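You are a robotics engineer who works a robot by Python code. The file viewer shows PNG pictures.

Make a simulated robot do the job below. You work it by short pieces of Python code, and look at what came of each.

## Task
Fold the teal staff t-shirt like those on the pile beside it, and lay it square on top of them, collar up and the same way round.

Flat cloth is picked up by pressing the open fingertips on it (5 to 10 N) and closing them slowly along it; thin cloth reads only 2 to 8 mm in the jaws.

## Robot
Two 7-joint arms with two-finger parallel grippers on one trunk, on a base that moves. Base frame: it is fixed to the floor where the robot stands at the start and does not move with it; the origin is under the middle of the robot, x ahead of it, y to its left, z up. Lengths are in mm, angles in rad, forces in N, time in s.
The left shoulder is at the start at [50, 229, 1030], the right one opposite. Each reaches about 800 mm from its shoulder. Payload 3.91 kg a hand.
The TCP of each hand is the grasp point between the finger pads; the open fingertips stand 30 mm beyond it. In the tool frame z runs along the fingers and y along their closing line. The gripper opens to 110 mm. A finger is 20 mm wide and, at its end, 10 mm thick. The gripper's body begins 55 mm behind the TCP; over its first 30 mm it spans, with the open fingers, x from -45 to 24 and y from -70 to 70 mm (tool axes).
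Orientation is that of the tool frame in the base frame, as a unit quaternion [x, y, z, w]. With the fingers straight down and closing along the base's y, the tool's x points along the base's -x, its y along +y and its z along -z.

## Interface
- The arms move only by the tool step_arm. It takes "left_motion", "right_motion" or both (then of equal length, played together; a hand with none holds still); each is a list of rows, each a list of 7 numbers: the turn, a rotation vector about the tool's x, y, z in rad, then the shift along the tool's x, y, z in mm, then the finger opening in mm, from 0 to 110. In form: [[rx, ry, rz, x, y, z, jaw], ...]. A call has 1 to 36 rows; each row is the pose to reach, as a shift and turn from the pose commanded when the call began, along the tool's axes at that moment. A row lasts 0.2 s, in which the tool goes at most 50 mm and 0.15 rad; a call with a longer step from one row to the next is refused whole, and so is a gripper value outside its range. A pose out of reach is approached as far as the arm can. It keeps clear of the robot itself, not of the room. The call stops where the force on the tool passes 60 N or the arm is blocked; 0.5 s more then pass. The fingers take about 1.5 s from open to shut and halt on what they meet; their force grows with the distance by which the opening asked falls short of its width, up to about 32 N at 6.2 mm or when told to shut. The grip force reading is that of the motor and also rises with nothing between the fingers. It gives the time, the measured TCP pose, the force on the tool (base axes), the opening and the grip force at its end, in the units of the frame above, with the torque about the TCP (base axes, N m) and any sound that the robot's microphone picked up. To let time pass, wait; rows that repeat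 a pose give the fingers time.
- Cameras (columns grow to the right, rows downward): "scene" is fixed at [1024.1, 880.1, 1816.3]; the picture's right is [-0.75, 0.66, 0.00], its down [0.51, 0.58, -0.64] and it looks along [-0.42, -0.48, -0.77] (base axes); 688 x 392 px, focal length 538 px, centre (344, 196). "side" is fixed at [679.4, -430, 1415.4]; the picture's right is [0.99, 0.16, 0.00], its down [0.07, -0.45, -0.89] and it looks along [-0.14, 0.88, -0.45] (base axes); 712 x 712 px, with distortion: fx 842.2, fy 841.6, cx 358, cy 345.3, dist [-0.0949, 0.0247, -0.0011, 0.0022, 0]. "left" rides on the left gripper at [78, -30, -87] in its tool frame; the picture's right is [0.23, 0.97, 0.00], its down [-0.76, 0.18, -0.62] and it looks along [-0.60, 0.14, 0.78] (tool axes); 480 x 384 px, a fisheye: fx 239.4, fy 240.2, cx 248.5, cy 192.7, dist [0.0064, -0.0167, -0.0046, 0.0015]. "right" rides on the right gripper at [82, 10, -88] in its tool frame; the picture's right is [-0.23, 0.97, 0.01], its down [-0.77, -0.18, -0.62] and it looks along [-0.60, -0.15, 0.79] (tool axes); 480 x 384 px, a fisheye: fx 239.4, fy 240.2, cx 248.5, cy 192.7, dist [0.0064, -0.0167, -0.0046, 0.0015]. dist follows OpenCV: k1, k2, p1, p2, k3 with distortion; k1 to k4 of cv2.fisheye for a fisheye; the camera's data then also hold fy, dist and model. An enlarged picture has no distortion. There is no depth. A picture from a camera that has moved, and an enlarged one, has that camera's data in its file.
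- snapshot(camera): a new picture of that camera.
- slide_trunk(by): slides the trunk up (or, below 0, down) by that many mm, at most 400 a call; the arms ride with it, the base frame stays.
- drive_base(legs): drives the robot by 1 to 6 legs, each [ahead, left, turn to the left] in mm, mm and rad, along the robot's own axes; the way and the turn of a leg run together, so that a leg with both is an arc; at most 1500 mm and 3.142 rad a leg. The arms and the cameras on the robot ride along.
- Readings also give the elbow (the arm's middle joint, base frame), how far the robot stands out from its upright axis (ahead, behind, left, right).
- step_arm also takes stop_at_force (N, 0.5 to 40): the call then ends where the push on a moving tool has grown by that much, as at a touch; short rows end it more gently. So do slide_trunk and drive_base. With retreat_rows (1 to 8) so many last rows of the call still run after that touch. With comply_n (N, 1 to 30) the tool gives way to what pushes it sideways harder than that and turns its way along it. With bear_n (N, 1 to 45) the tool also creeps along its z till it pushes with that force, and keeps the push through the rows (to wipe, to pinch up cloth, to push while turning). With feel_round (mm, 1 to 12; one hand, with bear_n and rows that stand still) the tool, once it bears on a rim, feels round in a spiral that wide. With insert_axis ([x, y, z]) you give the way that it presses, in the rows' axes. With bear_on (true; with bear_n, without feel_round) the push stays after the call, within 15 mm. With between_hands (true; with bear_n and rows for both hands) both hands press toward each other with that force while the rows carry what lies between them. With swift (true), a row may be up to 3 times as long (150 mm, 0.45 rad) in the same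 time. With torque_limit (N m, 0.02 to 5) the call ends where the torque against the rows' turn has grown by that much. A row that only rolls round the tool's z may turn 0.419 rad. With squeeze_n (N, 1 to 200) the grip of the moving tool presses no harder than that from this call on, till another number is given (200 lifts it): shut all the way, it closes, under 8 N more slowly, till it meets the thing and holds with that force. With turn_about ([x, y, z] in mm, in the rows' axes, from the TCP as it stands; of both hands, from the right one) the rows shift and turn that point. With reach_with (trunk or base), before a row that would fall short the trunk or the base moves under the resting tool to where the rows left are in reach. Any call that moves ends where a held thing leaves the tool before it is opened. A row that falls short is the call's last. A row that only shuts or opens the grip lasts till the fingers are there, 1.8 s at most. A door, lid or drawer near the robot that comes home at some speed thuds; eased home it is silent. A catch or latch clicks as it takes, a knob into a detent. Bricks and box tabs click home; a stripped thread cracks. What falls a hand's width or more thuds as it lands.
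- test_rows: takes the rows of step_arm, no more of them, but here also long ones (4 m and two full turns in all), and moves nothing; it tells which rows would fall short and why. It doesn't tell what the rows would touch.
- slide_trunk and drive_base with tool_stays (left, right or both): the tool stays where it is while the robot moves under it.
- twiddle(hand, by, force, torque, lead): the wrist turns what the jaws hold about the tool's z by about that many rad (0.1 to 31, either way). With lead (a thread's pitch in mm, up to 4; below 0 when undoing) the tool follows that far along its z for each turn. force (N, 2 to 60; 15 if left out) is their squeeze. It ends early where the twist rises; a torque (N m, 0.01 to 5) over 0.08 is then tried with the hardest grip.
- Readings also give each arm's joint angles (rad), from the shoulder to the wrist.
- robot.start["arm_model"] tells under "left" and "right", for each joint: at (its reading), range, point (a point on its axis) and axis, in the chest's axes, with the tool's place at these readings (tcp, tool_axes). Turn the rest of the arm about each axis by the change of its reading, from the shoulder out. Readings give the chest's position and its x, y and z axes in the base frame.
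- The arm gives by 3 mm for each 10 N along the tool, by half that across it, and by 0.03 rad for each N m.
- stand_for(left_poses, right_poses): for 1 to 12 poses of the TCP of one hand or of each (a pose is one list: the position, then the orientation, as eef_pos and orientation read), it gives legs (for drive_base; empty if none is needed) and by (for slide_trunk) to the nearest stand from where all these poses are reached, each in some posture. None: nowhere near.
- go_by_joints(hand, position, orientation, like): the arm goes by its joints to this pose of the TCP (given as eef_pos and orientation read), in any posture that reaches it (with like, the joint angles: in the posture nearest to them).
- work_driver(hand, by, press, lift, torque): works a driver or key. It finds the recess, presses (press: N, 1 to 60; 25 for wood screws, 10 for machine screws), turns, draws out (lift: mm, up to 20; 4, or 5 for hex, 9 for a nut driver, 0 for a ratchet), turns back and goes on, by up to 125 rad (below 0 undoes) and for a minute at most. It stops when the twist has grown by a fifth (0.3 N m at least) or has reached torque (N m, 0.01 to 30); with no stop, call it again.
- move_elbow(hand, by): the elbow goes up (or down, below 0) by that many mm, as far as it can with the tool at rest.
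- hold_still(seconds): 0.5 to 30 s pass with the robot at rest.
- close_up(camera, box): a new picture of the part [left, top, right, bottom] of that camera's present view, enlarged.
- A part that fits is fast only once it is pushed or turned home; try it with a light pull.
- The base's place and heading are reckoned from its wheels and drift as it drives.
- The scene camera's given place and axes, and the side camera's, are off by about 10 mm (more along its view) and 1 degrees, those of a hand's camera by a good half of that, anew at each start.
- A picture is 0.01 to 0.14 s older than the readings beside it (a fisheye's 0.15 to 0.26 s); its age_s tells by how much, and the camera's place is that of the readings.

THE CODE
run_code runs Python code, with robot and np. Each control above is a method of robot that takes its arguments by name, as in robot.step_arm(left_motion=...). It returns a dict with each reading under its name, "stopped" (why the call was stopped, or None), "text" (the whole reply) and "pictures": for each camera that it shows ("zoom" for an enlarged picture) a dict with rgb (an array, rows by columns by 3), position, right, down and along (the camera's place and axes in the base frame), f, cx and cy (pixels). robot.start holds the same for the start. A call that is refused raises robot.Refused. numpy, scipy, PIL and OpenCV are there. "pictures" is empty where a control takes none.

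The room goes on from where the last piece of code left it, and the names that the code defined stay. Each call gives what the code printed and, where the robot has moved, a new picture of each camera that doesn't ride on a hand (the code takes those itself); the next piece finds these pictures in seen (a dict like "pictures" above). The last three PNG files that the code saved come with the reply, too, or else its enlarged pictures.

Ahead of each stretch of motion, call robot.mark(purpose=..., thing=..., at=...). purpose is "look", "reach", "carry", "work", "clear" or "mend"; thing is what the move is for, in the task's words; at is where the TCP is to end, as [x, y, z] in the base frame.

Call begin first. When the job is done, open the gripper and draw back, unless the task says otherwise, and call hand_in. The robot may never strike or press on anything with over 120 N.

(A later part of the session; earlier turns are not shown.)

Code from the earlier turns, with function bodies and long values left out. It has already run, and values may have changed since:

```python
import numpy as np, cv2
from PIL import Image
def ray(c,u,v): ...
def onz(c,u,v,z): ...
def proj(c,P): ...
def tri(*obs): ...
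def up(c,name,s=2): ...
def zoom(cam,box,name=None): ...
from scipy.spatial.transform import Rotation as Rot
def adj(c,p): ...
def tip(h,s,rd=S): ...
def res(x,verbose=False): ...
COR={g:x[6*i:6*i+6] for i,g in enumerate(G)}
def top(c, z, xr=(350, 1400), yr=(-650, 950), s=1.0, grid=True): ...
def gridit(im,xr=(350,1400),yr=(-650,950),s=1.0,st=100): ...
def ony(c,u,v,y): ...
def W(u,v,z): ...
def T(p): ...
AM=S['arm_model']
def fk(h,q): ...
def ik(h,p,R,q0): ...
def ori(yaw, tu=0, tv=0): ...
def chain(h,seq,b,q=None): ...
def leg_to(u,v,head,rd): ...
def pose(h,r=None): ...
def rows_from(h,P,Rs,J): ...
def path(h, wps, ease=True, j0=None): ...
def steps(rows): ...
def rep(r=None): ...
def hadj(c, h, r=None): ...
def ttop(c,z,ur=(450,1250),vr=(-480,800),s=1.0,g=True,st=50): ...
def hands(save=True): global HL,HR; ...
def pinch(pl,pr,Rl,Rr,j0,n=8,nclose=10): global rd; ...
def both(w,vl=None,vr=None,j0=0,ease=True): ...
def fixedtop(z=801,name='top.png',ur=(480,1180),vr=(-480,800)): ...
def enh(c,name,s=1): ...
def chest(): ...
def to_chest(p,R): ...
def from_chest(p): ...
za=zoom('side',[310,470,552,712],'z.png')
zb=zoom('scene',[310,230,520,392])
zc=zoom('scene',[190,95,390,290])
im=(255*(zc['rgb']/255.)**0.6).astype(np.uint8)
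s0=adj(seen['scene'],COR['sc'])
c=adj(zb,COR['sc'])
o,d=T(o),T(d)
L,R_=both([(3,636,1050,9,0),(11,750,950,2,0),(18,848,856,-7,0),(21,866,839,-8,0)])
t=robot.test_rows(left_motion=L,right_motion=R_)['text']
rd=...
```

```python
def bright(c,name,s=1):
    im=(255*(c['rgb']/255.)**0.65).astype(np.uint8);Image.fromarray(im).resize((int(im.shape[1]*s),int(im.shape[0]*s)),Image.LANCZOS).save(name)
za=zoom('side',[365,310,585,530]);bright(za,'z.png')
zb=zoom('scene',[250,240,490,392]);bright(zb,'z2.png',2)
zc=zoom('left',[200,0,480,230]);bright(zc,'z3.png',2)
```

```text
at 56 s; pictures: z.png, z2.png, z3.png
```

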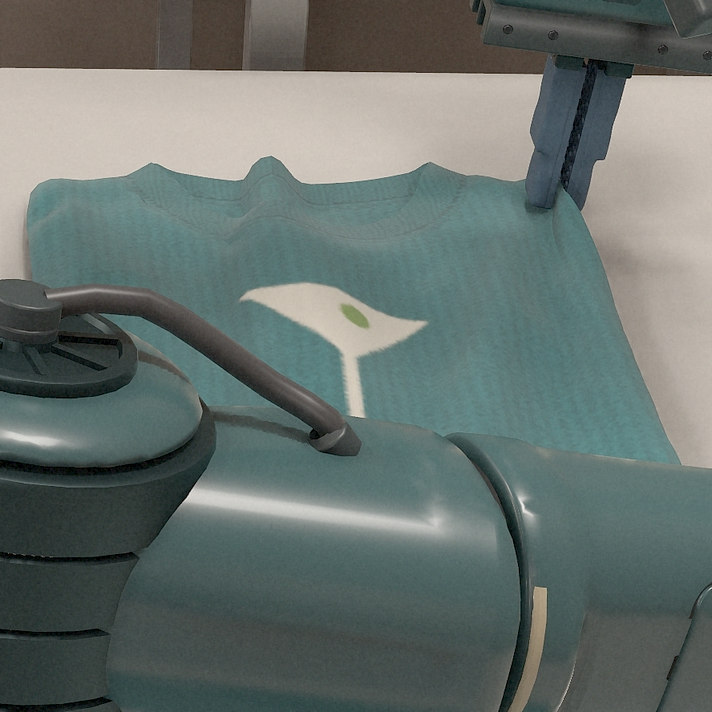

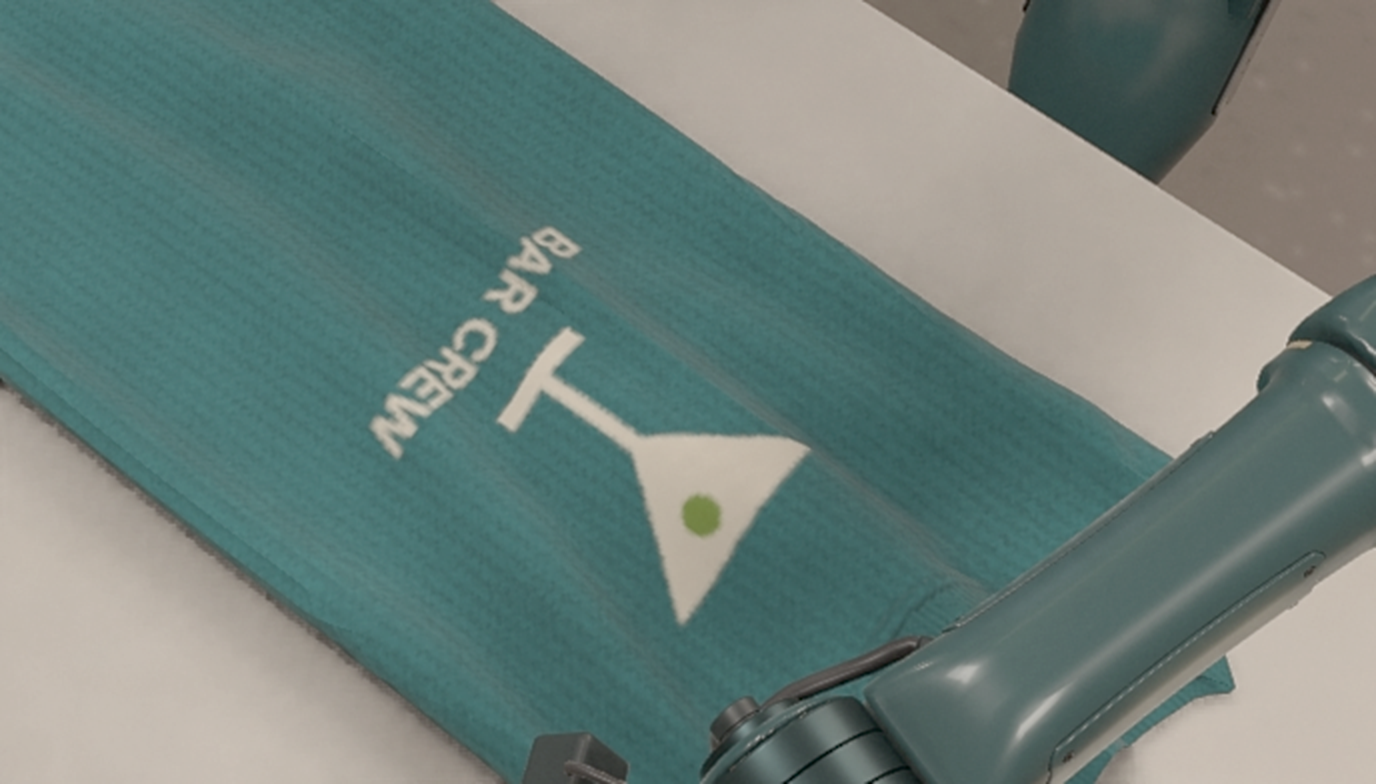

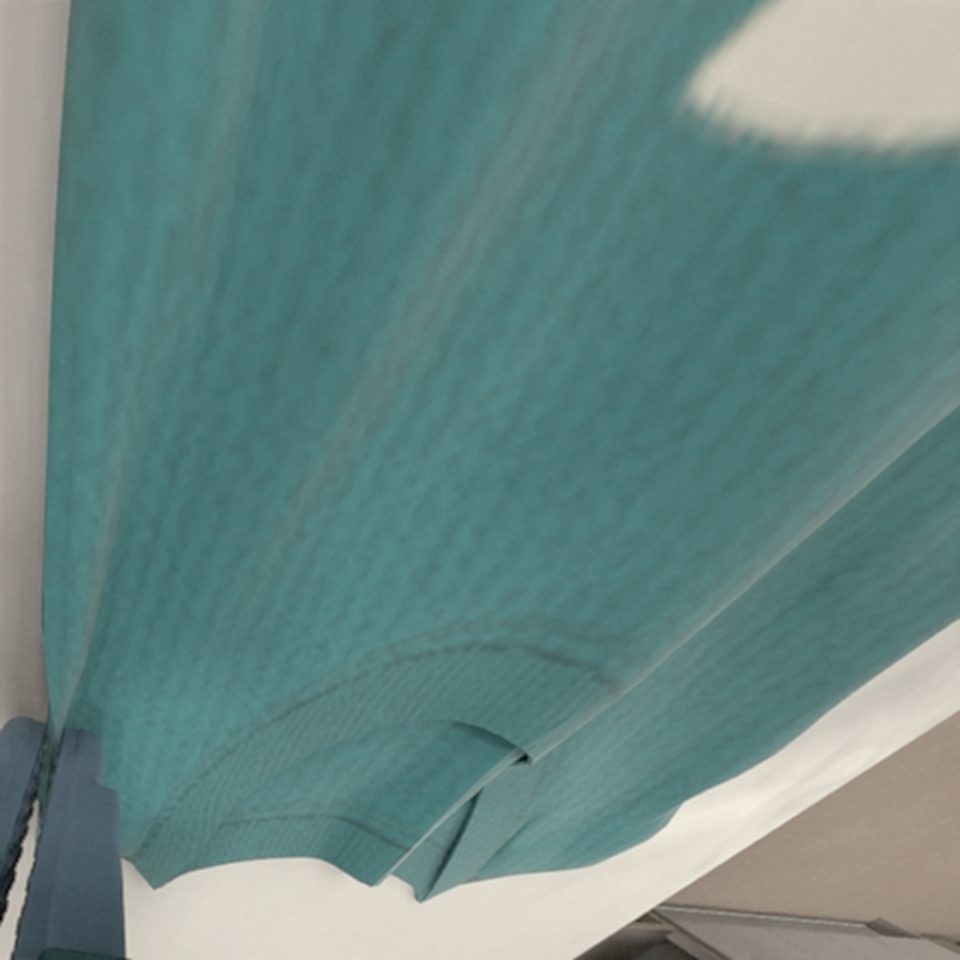

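```python
ca,cb=adj(za,COR['sd']),adj(zb,COR['sc'])
for n,p,q in [('gN',(240,298),(406,224.5)),('gF',(428,322),(341,313.5)),('olive',(355,315),(350.5,257.5)),('stem',(350,356),(317.5,221.5)),('top',(305,283),(388,245)),('colN',(153,163),(617,344))]:
    P,e=tri((ca,*p),(cb,*q));print(n,T(P).round(1),e)
enh(zb,'e.png',2)
```

```text
gN [704.2 495.3 822.9] [0.2, 0.2]
gF [787.3 496.7 810.5] [0.1, 0.1]
olive [752.7 478.8 824.2] [0.2, 0.2]
stem [746.3 441.9 826.2] [0.1, 0.1]
top [731.1 496.  830.8] [1.3, 1.3]
colN [673.5 667.7 800.2] [0.2, 0.2]
at 56 s; pictures: e.png
```

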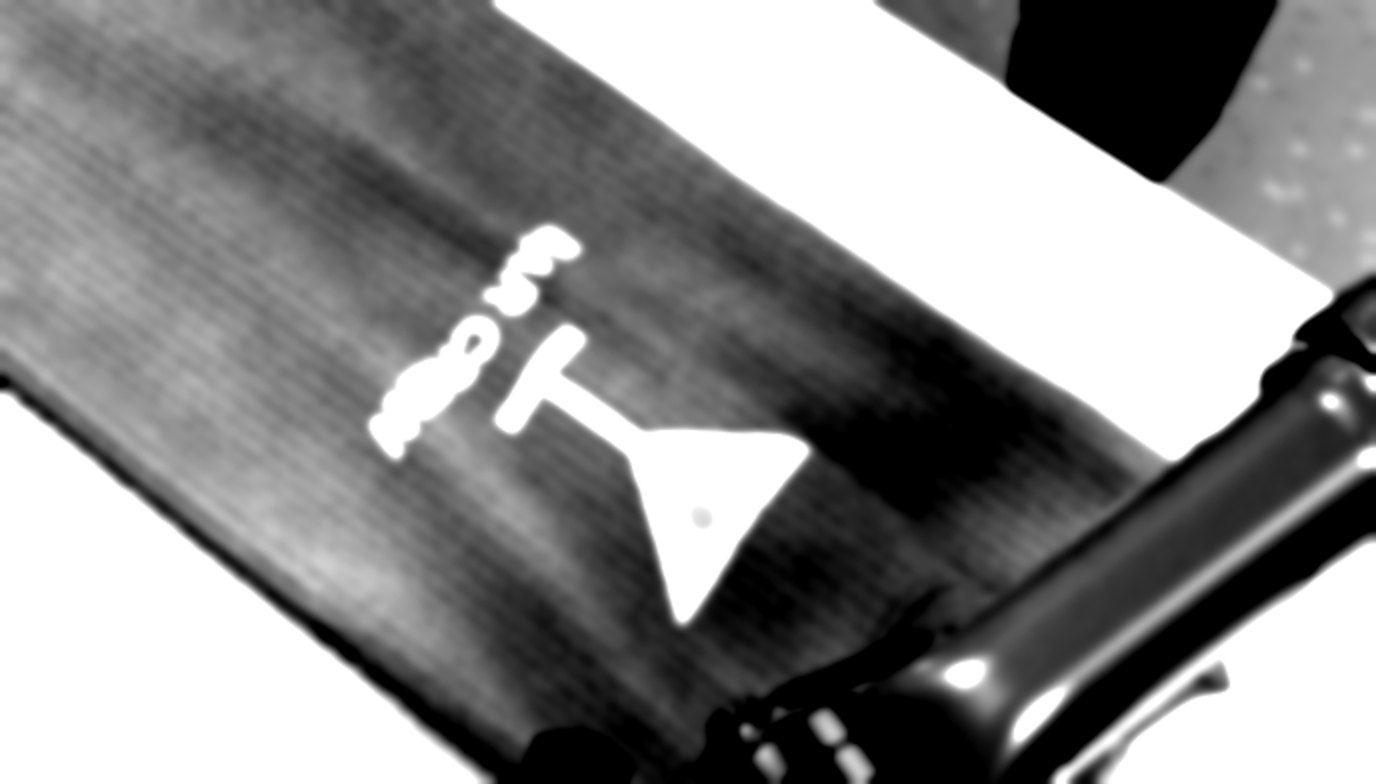

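```python
L=path('left',[(6,(888,619,845),ori(270,-2),0)],j0=0);R_=path('right',[(6,(882,-7,839),ori(90,-2),0)],j0=0)
t=robot.test_rows(left_motion=L,right_motion=R_)['text'];print(steps(L),t)
robot.mark(purpose='work',thing='teal staff t-shirt, pull the fold smooth',at=W(888,619,845).round().tolist())
if 'every row' in t:
    rd=robot.step_arm(left_motion=L,right_motion=R_);rep();fixedtop(808)
    za=zoom('side',[365,310,585,530]);bright(za,'z.png')
    zb=zoom('scene',[250,240,490,392]);bright(zb,'z2.png',2)
```

```text
(np.float64(5.5), np.float64(0.024)) every row is in reach
stopped None t 57.7 base [279. 308.   0.] chest z 1119.6
left [888.  619.4 844.5] z [-0.04 -0.   -1.  ] F [-0.4 -0.5  0.4] w 3.5 gf 31.9 q [ 1.35  0.53 -1.39  0.78 -1.74  1.53 -1.32] elb [ 601.  675. 1063.]
right [882.6  -6.8 839.5] z [-0.04 -0.   -1.  ] F [-0.3  1.3  0.3] w 4.2 gf 7.2 q [ 1.48  0.53 -1.73  0.8  -1.47  1.4  -1.31] elb [ 601.  -62. 1090.]
at 58 s; pictures: scene, side, top.png, z.png, z2.png
```

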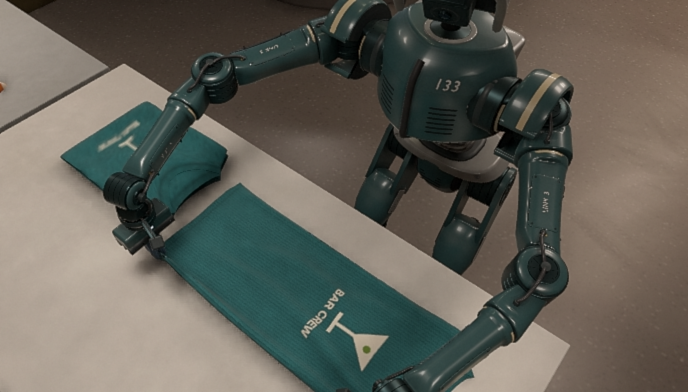

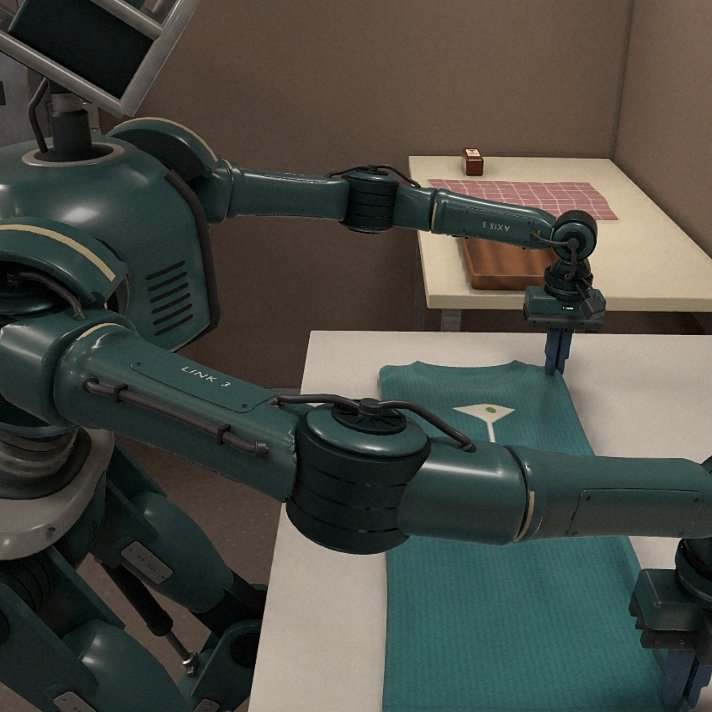

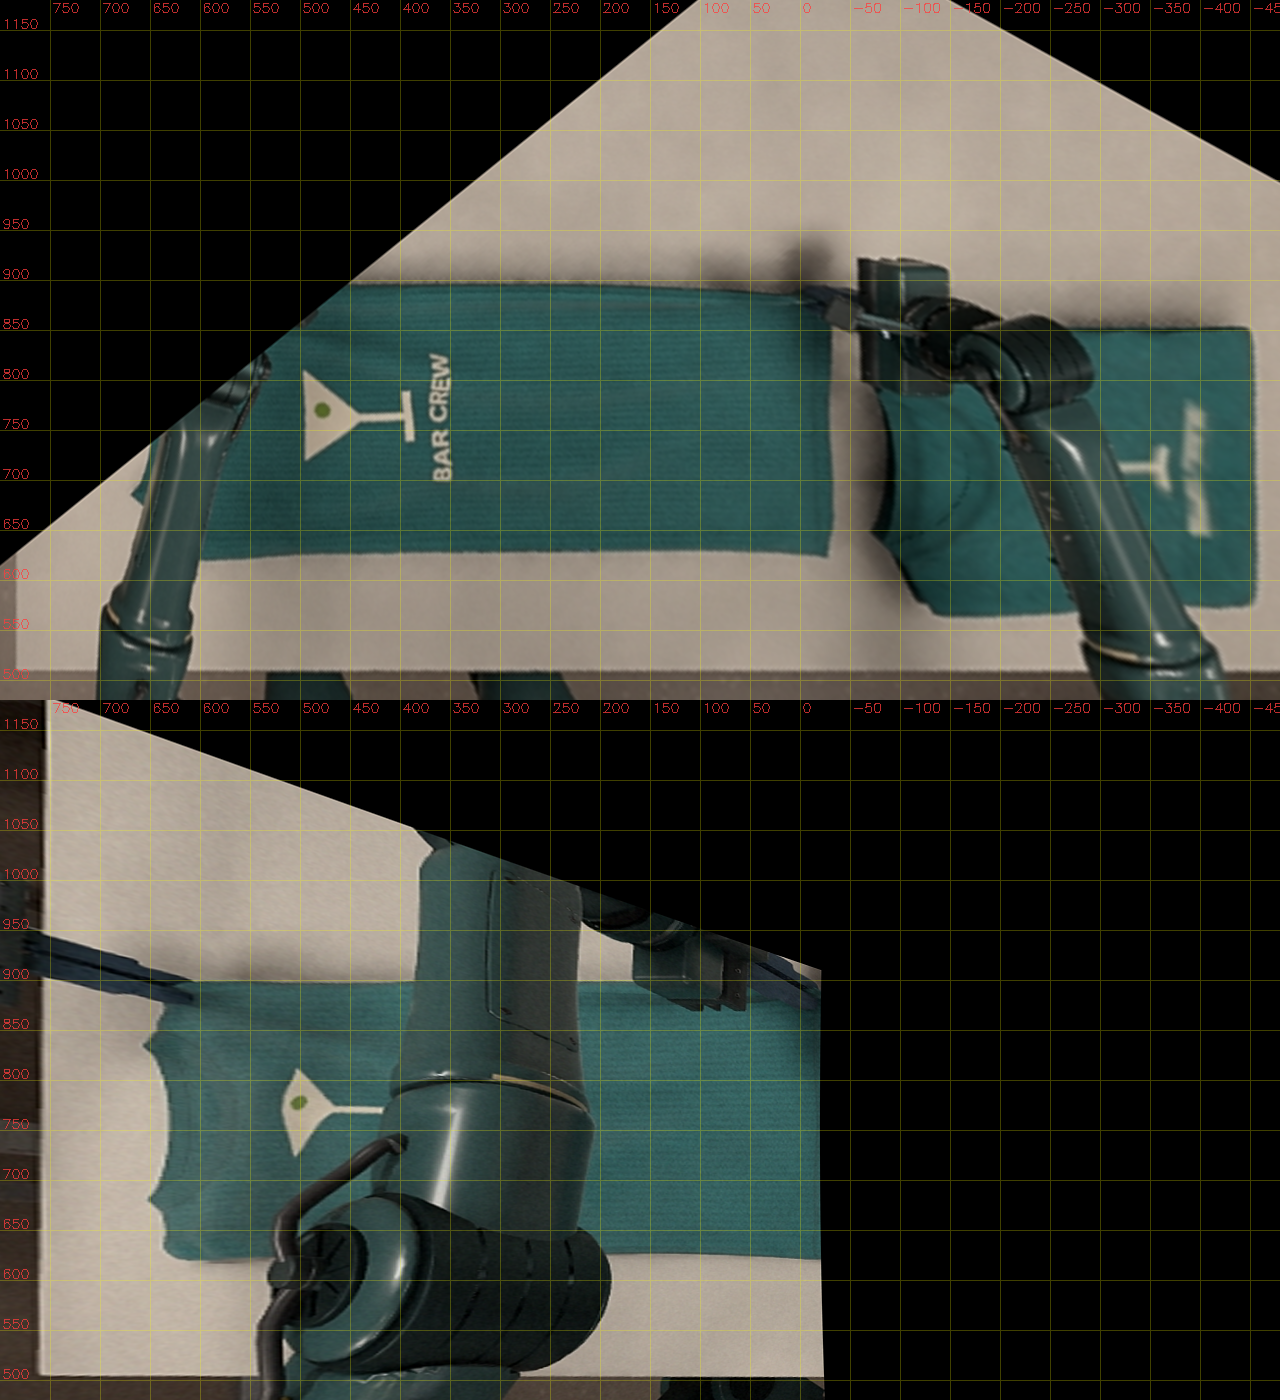

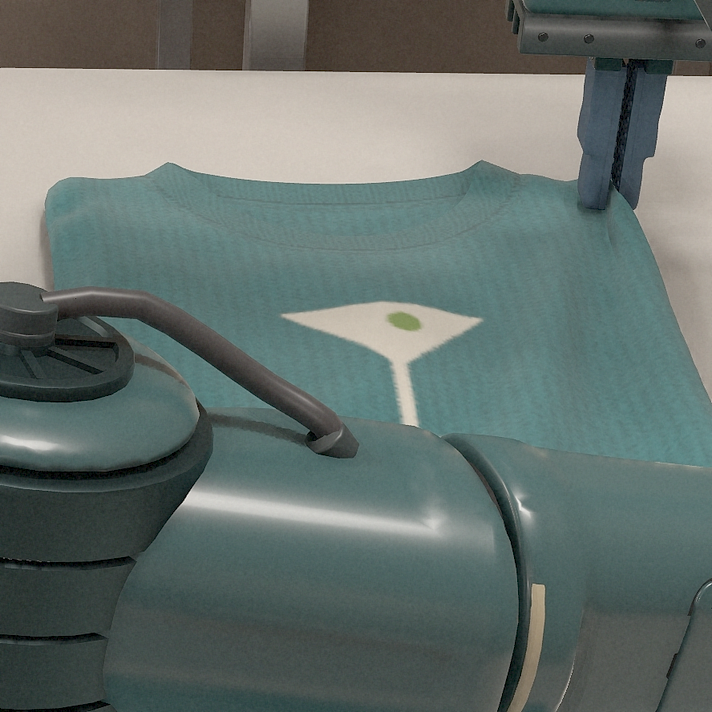

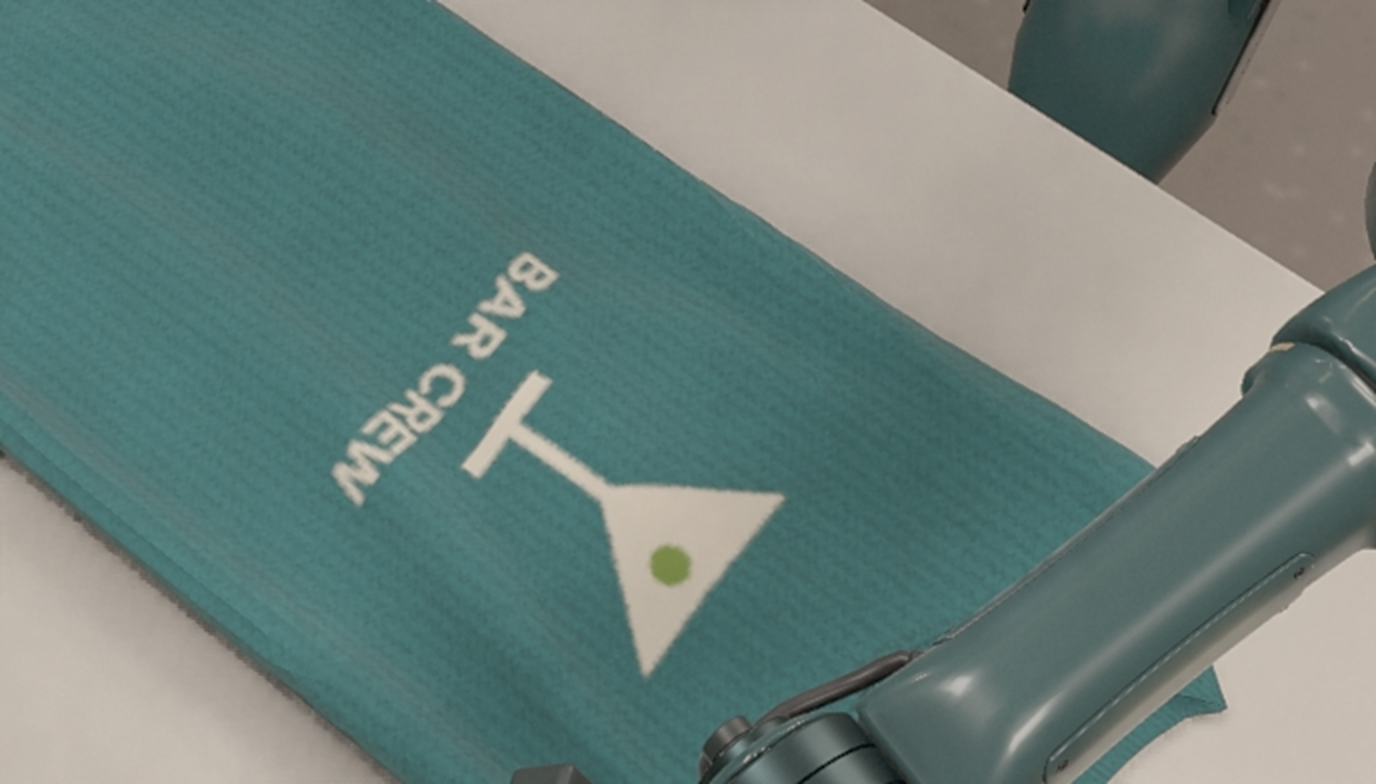

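```python
L=path('left',[(3,(896,619,848),ori(270,0),26),(6,(902,619,876),ori(270,3),36),(10,(885,610,930),ori(272,3),50)],j0=3.5)
R_=path('right',[(3,(891,-7,843),ori(90,0),26),(6,(897,-7,871),ori(90,3),36),(10,(880,2,925),ori(88,3),50)],j0=4.2)
t=robot.test_rows(left_motion=L,right_motion=R_)['text'];print(steps(L),t)
robot.mark(purpose='clear',thing='teal staff t-shirt',at=W(885,610,930).round().tolist())
if 'every row' in t:
    rd=robot.step_arm(left_motion=L,right_motion=R_);rep();hands();fixedtop(808)
```

```text
(np.float64(19.1), np.float64(0.022)) every row is in reach
stopped None t 60.6 base [279. 308.   0.] chest z 1119.6
left [885.5 610.6 930.5] z [ 0.05 -0.   -1.  ] F [-0.  -0.2  0. ] w 52.5 gf 0.1 q [ 1.47  0.63 -1.35  1.02 -1.74  1.61 -1.16] elb [ 591.  703. 1097.]
right [879.8   1.2 925. ] z [ 0.05  0.   -1.  ] F [ 0.   0.  -0.2] w 49.6 gf 0.0 q [ 1.63  0.64 -1.7   1.03 -1.5   1.46 -1.16] elb [ 585.  -92. 1131.]
at 61 s; pictures: scene, side, hands.png, top.png
```

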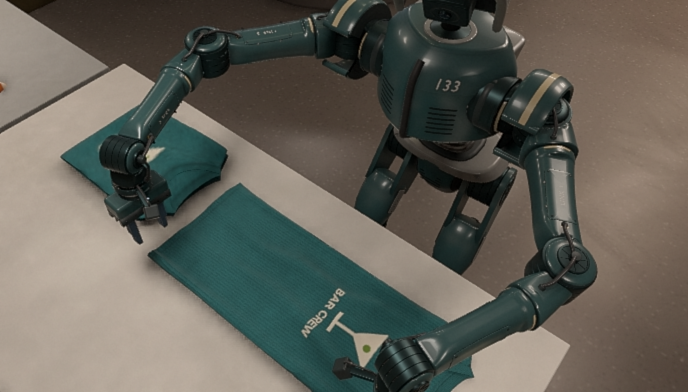

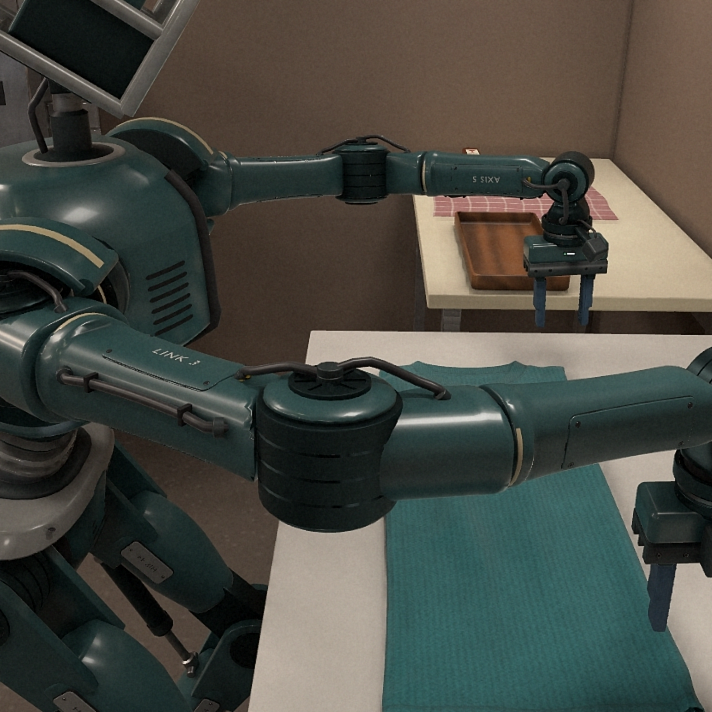

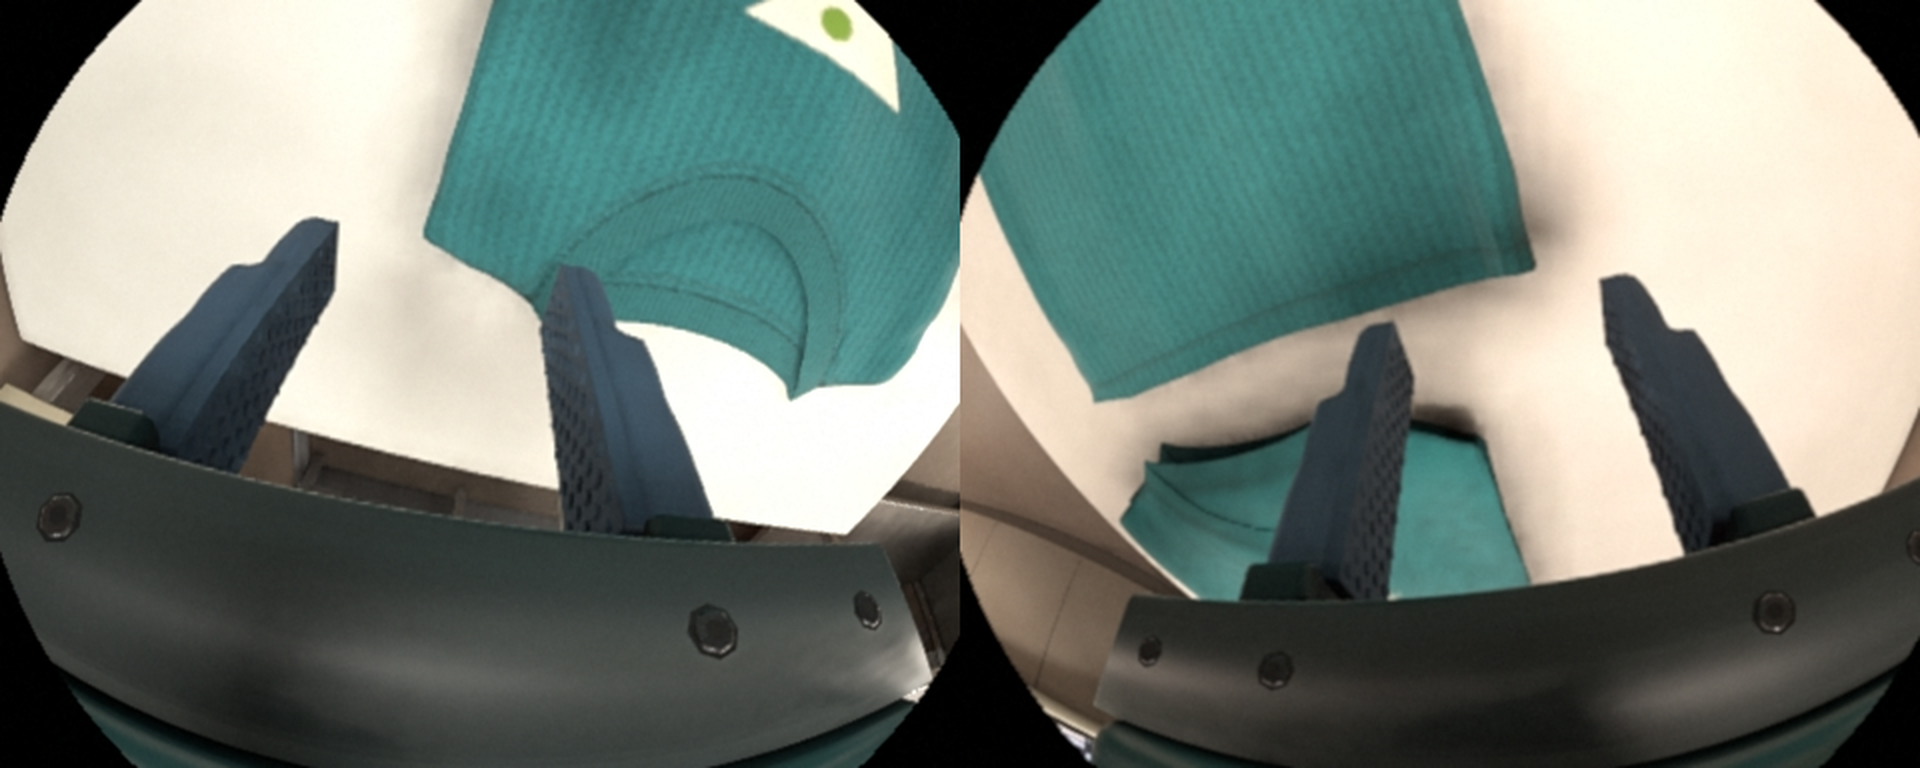

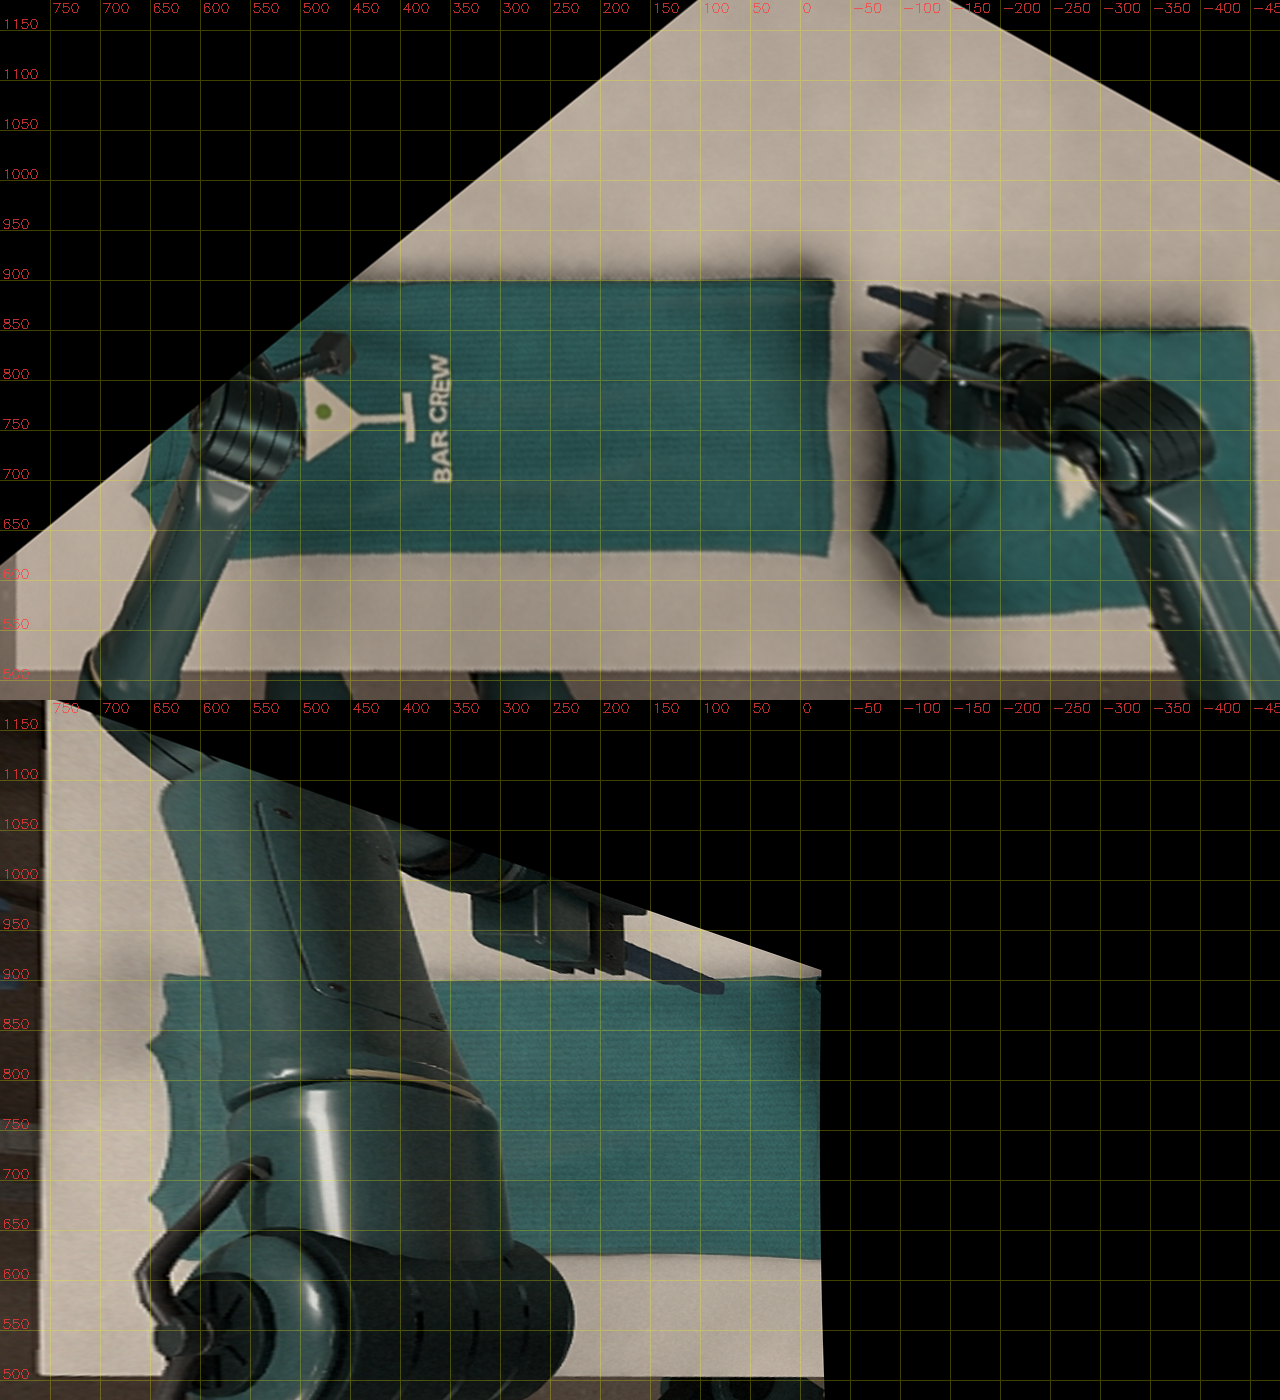

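```python
def chain2(h,seq,q):
    p0,R0,_=fk(h,q);rg=np.array(AM[h]['range'])
    for (u,v,z,R,b) in seq:
        p=np.array([u-b[0],v-b[1],z-b[2]]);rv=Rot.from_matrix(R@R0.T).as_rotvec()
        for s in np.linspace(0,1,7)[1:]:
            q,e=ik(h,p0+(p-p0)*s,Rot.from_rotvec(rv*s).as_matrix()@R0,q)
        pts=fk(h,q)[2];print(h,(u,v,z),'err',round(e,1),q.round(2),'elb',pts[3].round(),'ext',round(np.linalg.norm(pts[5]-pts[1])));p0,R0=p,R
b0=(279,308,1120);b1=(279,308,1230);b2=(285,-200,1230);b3=(285,-410,1230)
for h,u in(('left',856),('right',671)):
    chain2(h,[(u,310,900,ori(0),b0),(u,310,835,ori(0),b0),(u-10,400,960,ori(0,0,3),b0),(u-30,478,1085,ori(0,0,8),b0),
     (u-45,-30,1215,ori(0,0,8),b2),(u-45,-225,1045,ori(0,0,14),b2),(u-45,-225,1045,ori(0,0,14),b3),(u-45,-415,872,ori(0,0,20),b3),(u-45,-435,930,ori(0,0,12),b3)],np.array(rd[h+'_joint angles']))
L=path('left',[(7,(870,470,935),ori(315),60),(15,(856,310,865),ori(0),66)]);R_=path('right',[(7,(760,140,935),ori(45),60),(15,(671,310,865),ori(0),66)])
print(steps(L),steps(R_),robot.test_rows(left_motion=L,right_motion=R_)['text'])
```

```text
left (856, 310, 900) err 0.0 [ 1.41 -0.01 -1.34  0.83 -1.85  1.63  0.81] elb [357. 206. -44.] ext 575
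left (856, 310, 835) err 0.0 [ 1.32 -0.04 -1.38  0.76 -1.89  1.52  0.78] elb [350. 198. -74.] ext 582
left (846, 400, 960) err 0.0 [ 1.48  0.25 -1.3   1.12 -1.79  1.79  0.83] elb [354. 288. -21.] ext 538
left (826, 478, 1085) err 0.0 [ 1.77  0.41 -1.39  1.19 -1.6   1.98  0.77] elb [335. 336.  61.] ext 527
left (811, -30, 1215) err 0.0 [ 1.85  0.46 -1.45  1.28 -1.49  1.98  0.83] elb [325. 348.  81.] ext 514
left (811, -225, 1045) err 0.0 [ 1.59 -0.1  -1.62  0.93 -1.65  1.76  1.03] elb [356. 177.   6.] ext 563
left (811, -225, 1045) err 0.0 [ 1.61  0.52 -1.64  1.44 -1.68  1.73  0.91] elb [329. 366.  10.] ext 484
left (811, -415, 872) err 0.0 [ 1.29 -0.22 -1.79  0.66 -1.83  1.54  0.95] elb [336. 144. -87.] ext 590
left (811, -435, 930) err 0.0 [ 1.39 -0.12 -1.68  0.86 -1.76  1.56  1.01] elb [350. 173. -58.] ext 571
right (671, 310, 900) err 0.0 [ 1.63  0.27 -1.73  1.79 -1.55  1.42  1.51] elb [ 354. -293.   14.] ext 414
right (671, 310, 835) err 0.0 [ 1.52  0.25 -1.82  1.74 -1.67  1.33  1.51] elb [ 354. -287.  -20.] ext 423
right (661, 400, 960) err 0.0 [ 1.69  0.03 -1.6   1.59 -1.45  1.49  1.56] elb [ 358. -218.   37.] ext 456
right (641, 478, 1085) err 0.0 [ 1.88 -0.19 -1.4   1.3  -1.3   1.61  1.55] elb [ 335. -150.   94.] ext 509
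right (626, -30, 1215) err 0.0 [ 1.92 -0.2  -1.36  1.34 -1.27  1.63  1.6 ] elb [ 331. -149.  106.] ext 503
right (626, -225, 1045) err 0.0 [ 1.57  0.54 -1.57  2.13 -1.58  1.32  1.59] elb [ 326. -371.    0.] ext 331
right (626, -225, 1045) err 0.0 [ 1.57 -0.15 -1.58  1.52 -1.6   1.32  1.68] elb [ 353. -161.    1.] ext 469
right (626, -415, 872) err 0.0 [ 1.29  0.48 -1.87  1.94 -1.98  0.93  1.56] elb [ 321. -355.  -85.] ext 377
right (626, -435, 930) err 0.0 [ 1.44  0.48 -1.83  2.04 -1.83  1.13  1.6 ] elb [ 330. -356.  -41.] ext 353
(np.float64(29.0), np.float64(0.143)) (np.float64(34.9), np.float64(0.144)) every row is in reach
at 61 s; pictures: scene, side
```

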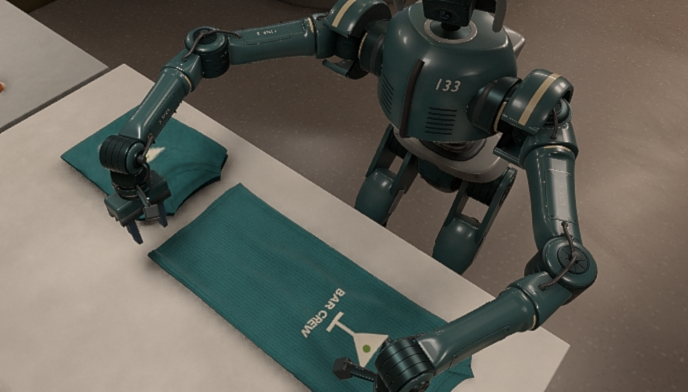

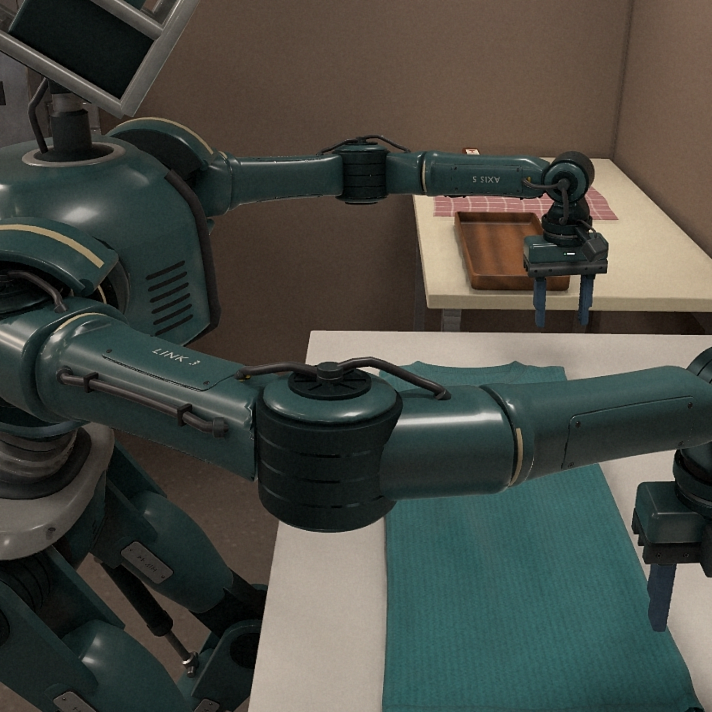

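```python
robot.mark(purpose='reach',thing='teal staff t-shirt, middle fold line',at=W(856,310,838).round().tolist())
L=path('left',[(8,(868,460,925),ori(315),60),(16,(856,311,858),ori(0),66)]);R_=path('right',[(8,(760,150,925),ori(45),60),(16,(671,311,853),ori(0),66)])
rd=robot.step_arm(left_motion=L,right_motion=R_);rep();hands();fixedtop(808)
```

```text
stopped None t 64.4 base [279. 308.   0.] chest z 1120.6
left [857.5 310.4 856.6] z [ 0.01 -0.   -1.  ] F [ 1.2 -0.9 -0.5] w 65.6 gf 0.1 q [ 1.35 -0.02 -1.38  0.78 -1.86  1.55  0.79] elb [ 632.  511. 1058.]
right [671.2 311.6 852.5] z [-0. -0. -1.] F [-0.2 -0.1  0.1] w 65.6 gf 0.0 q [ 1.57  0.24 -1.81  1.74 -1.62  1.34  1.5 ] elb [ 632.   23. 1115.]
at 64 s; pictures: scene, side, hands.png, top.png
```

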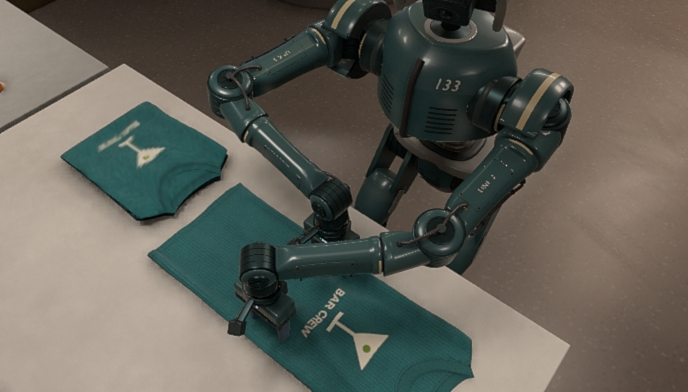

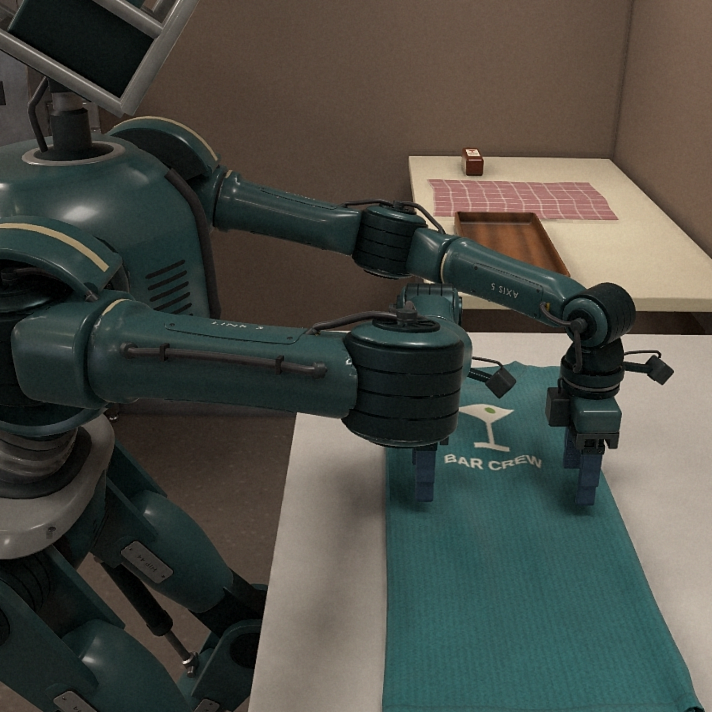

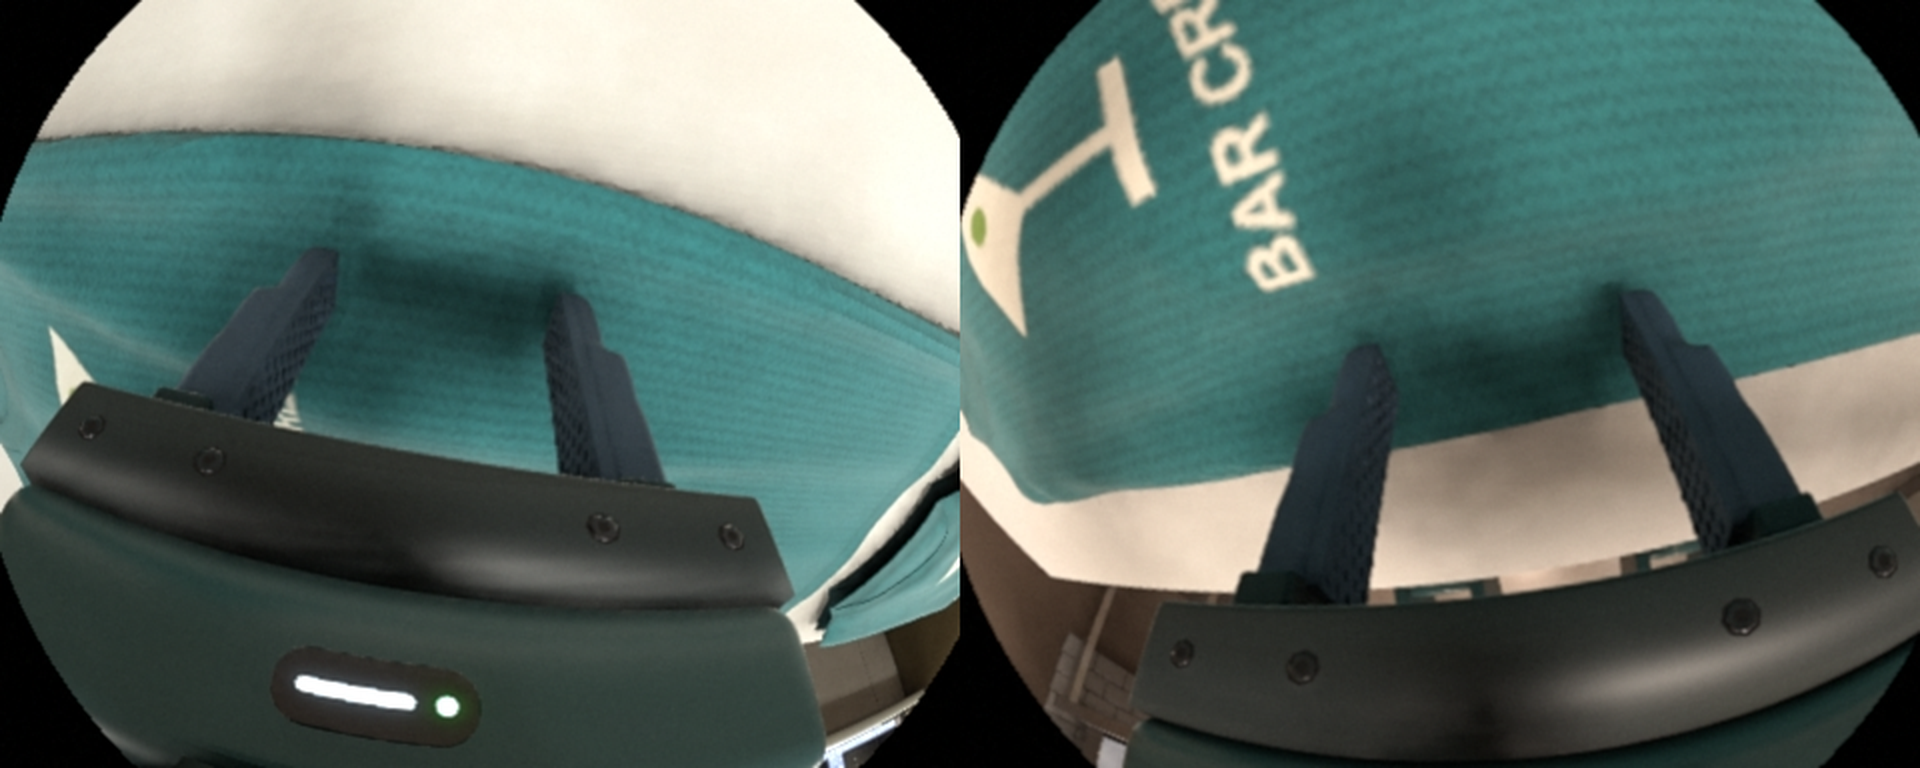

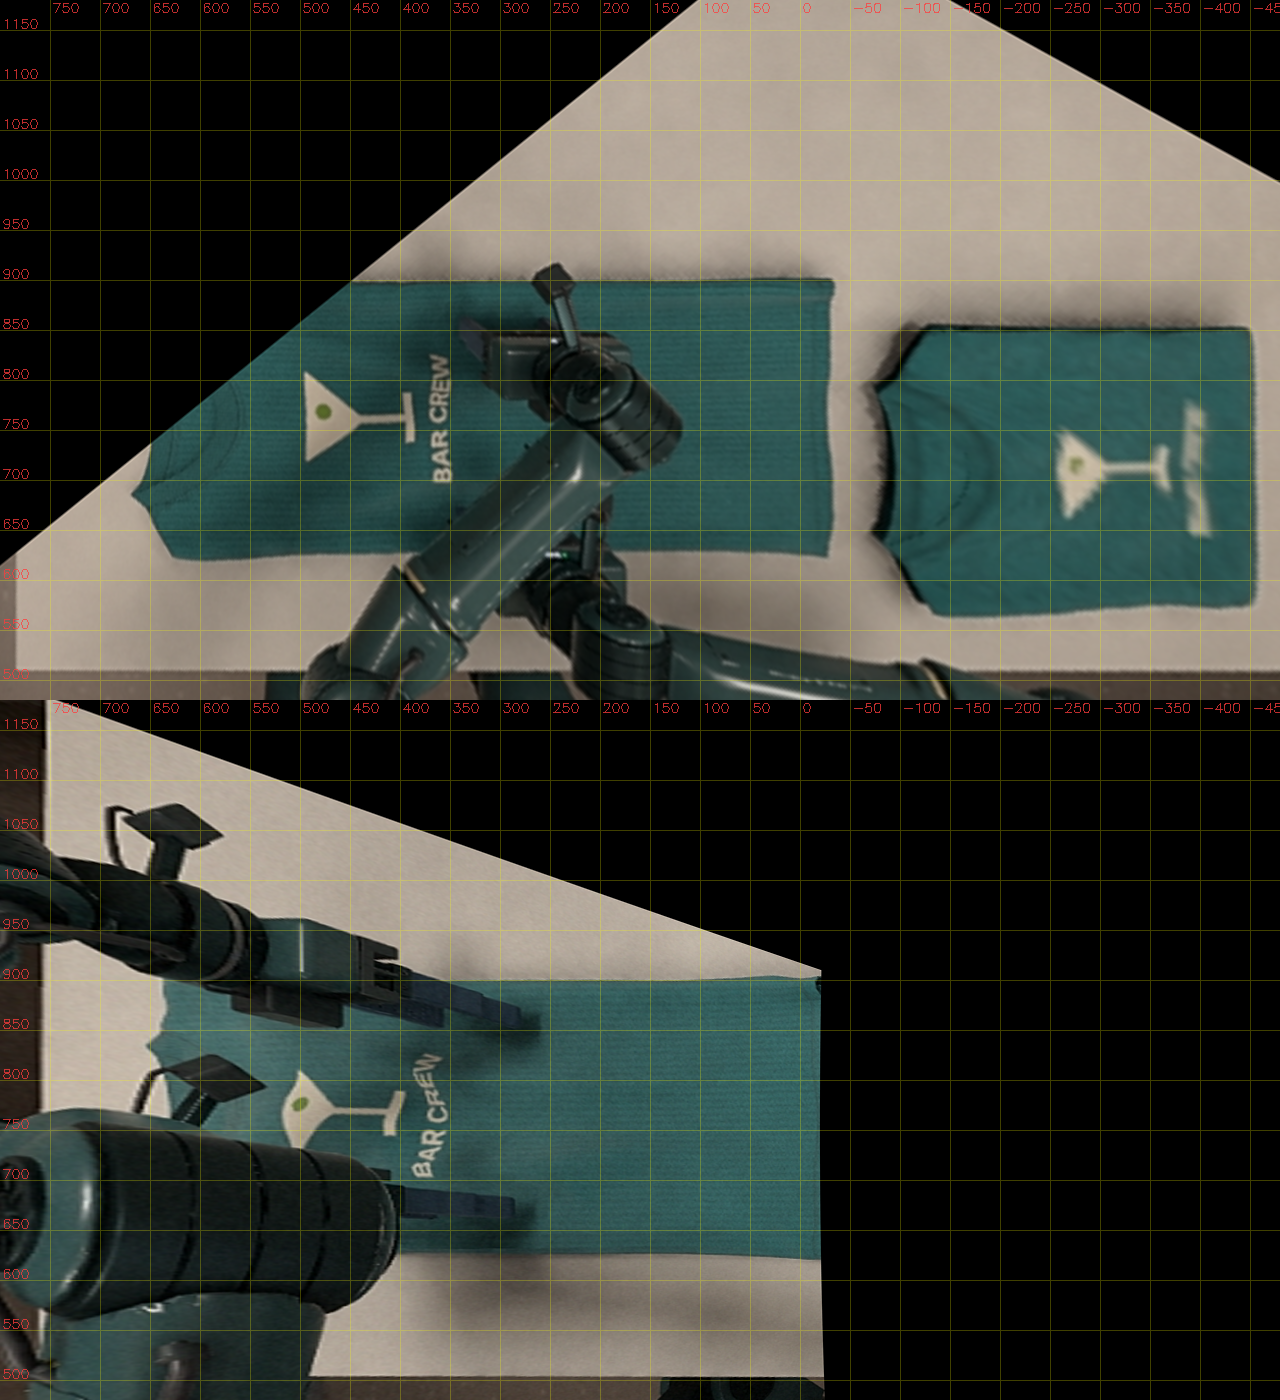

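```python
robot.mark(purpose='reach',thing='teal staff t-shirt, pinch at the middle fold line',at=W(857,310,837).round().tolist())
L=path('left',[(3,(858,310,841),ori(0),66)],j0=66);R_=path('right',[(3,(670,310,836),ori(0),66)],j0=66)
rd=robot.step_arm(left_motion=L,right_motion=R_,stop_at_force=5);rep()
rows=[[0,0,0,0,0,0,float(j)] for j in [66]*5+[60,54,48,42,36,30,24,18,12,0,0,0,0]]
rd=robot.step_arm(left_motion=rows,right_motion=rows,bear_n=9);rep();hands()
za=zoom('side',[360,380,660,680]);bright(za,'z.png')
```

```text
stopped None t 65.6 base [279. 308.   0.] chest z 1120.6
left [858.  309.9 841.4] z [ 0.    0.01 -1.  ] F [-0.1  0.  -0.1] w 65.6 gf 0.0 q [ 1.34 -0.04 -1.39  0.74 -1.87  1.52  0.77] elb [ 630.  504. 1052.]
right [670.3 309.9 835.8] z [-0.01  0.   -1.  ] F [ 0.4  0.  -0.1] w 65.6 gf 0.1 q [ 1.54  0.24 -1.83  1.74 -1.64  1.31  1.5 ] elb [ 631.   22. 1105.]
stopped None t 71.5 base [279. 308.   0.] chest z 1120.6
left [857.4 309.5 836.5] z [ 0.  0. -1.] F [-0.2  0.7  8. ] w 7.0 gf 21.3 q [ 1.33 -0.04 -1.4   0.73 -1.88  1.51  0.77] elb [ 629.  503. 1049.]
right [670.  310.4 832. ] z [ 0.  0. -1.] F [-0.4 -1.9 11.1] w 8.0 gf 21.5 q [ 1.53  0.24 -1.84  1.73 -1.66  1.3   1.51] elb [ 631.   23. 1102.]
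at 72 s; pictures: scene, side, hands.png, z.png
```

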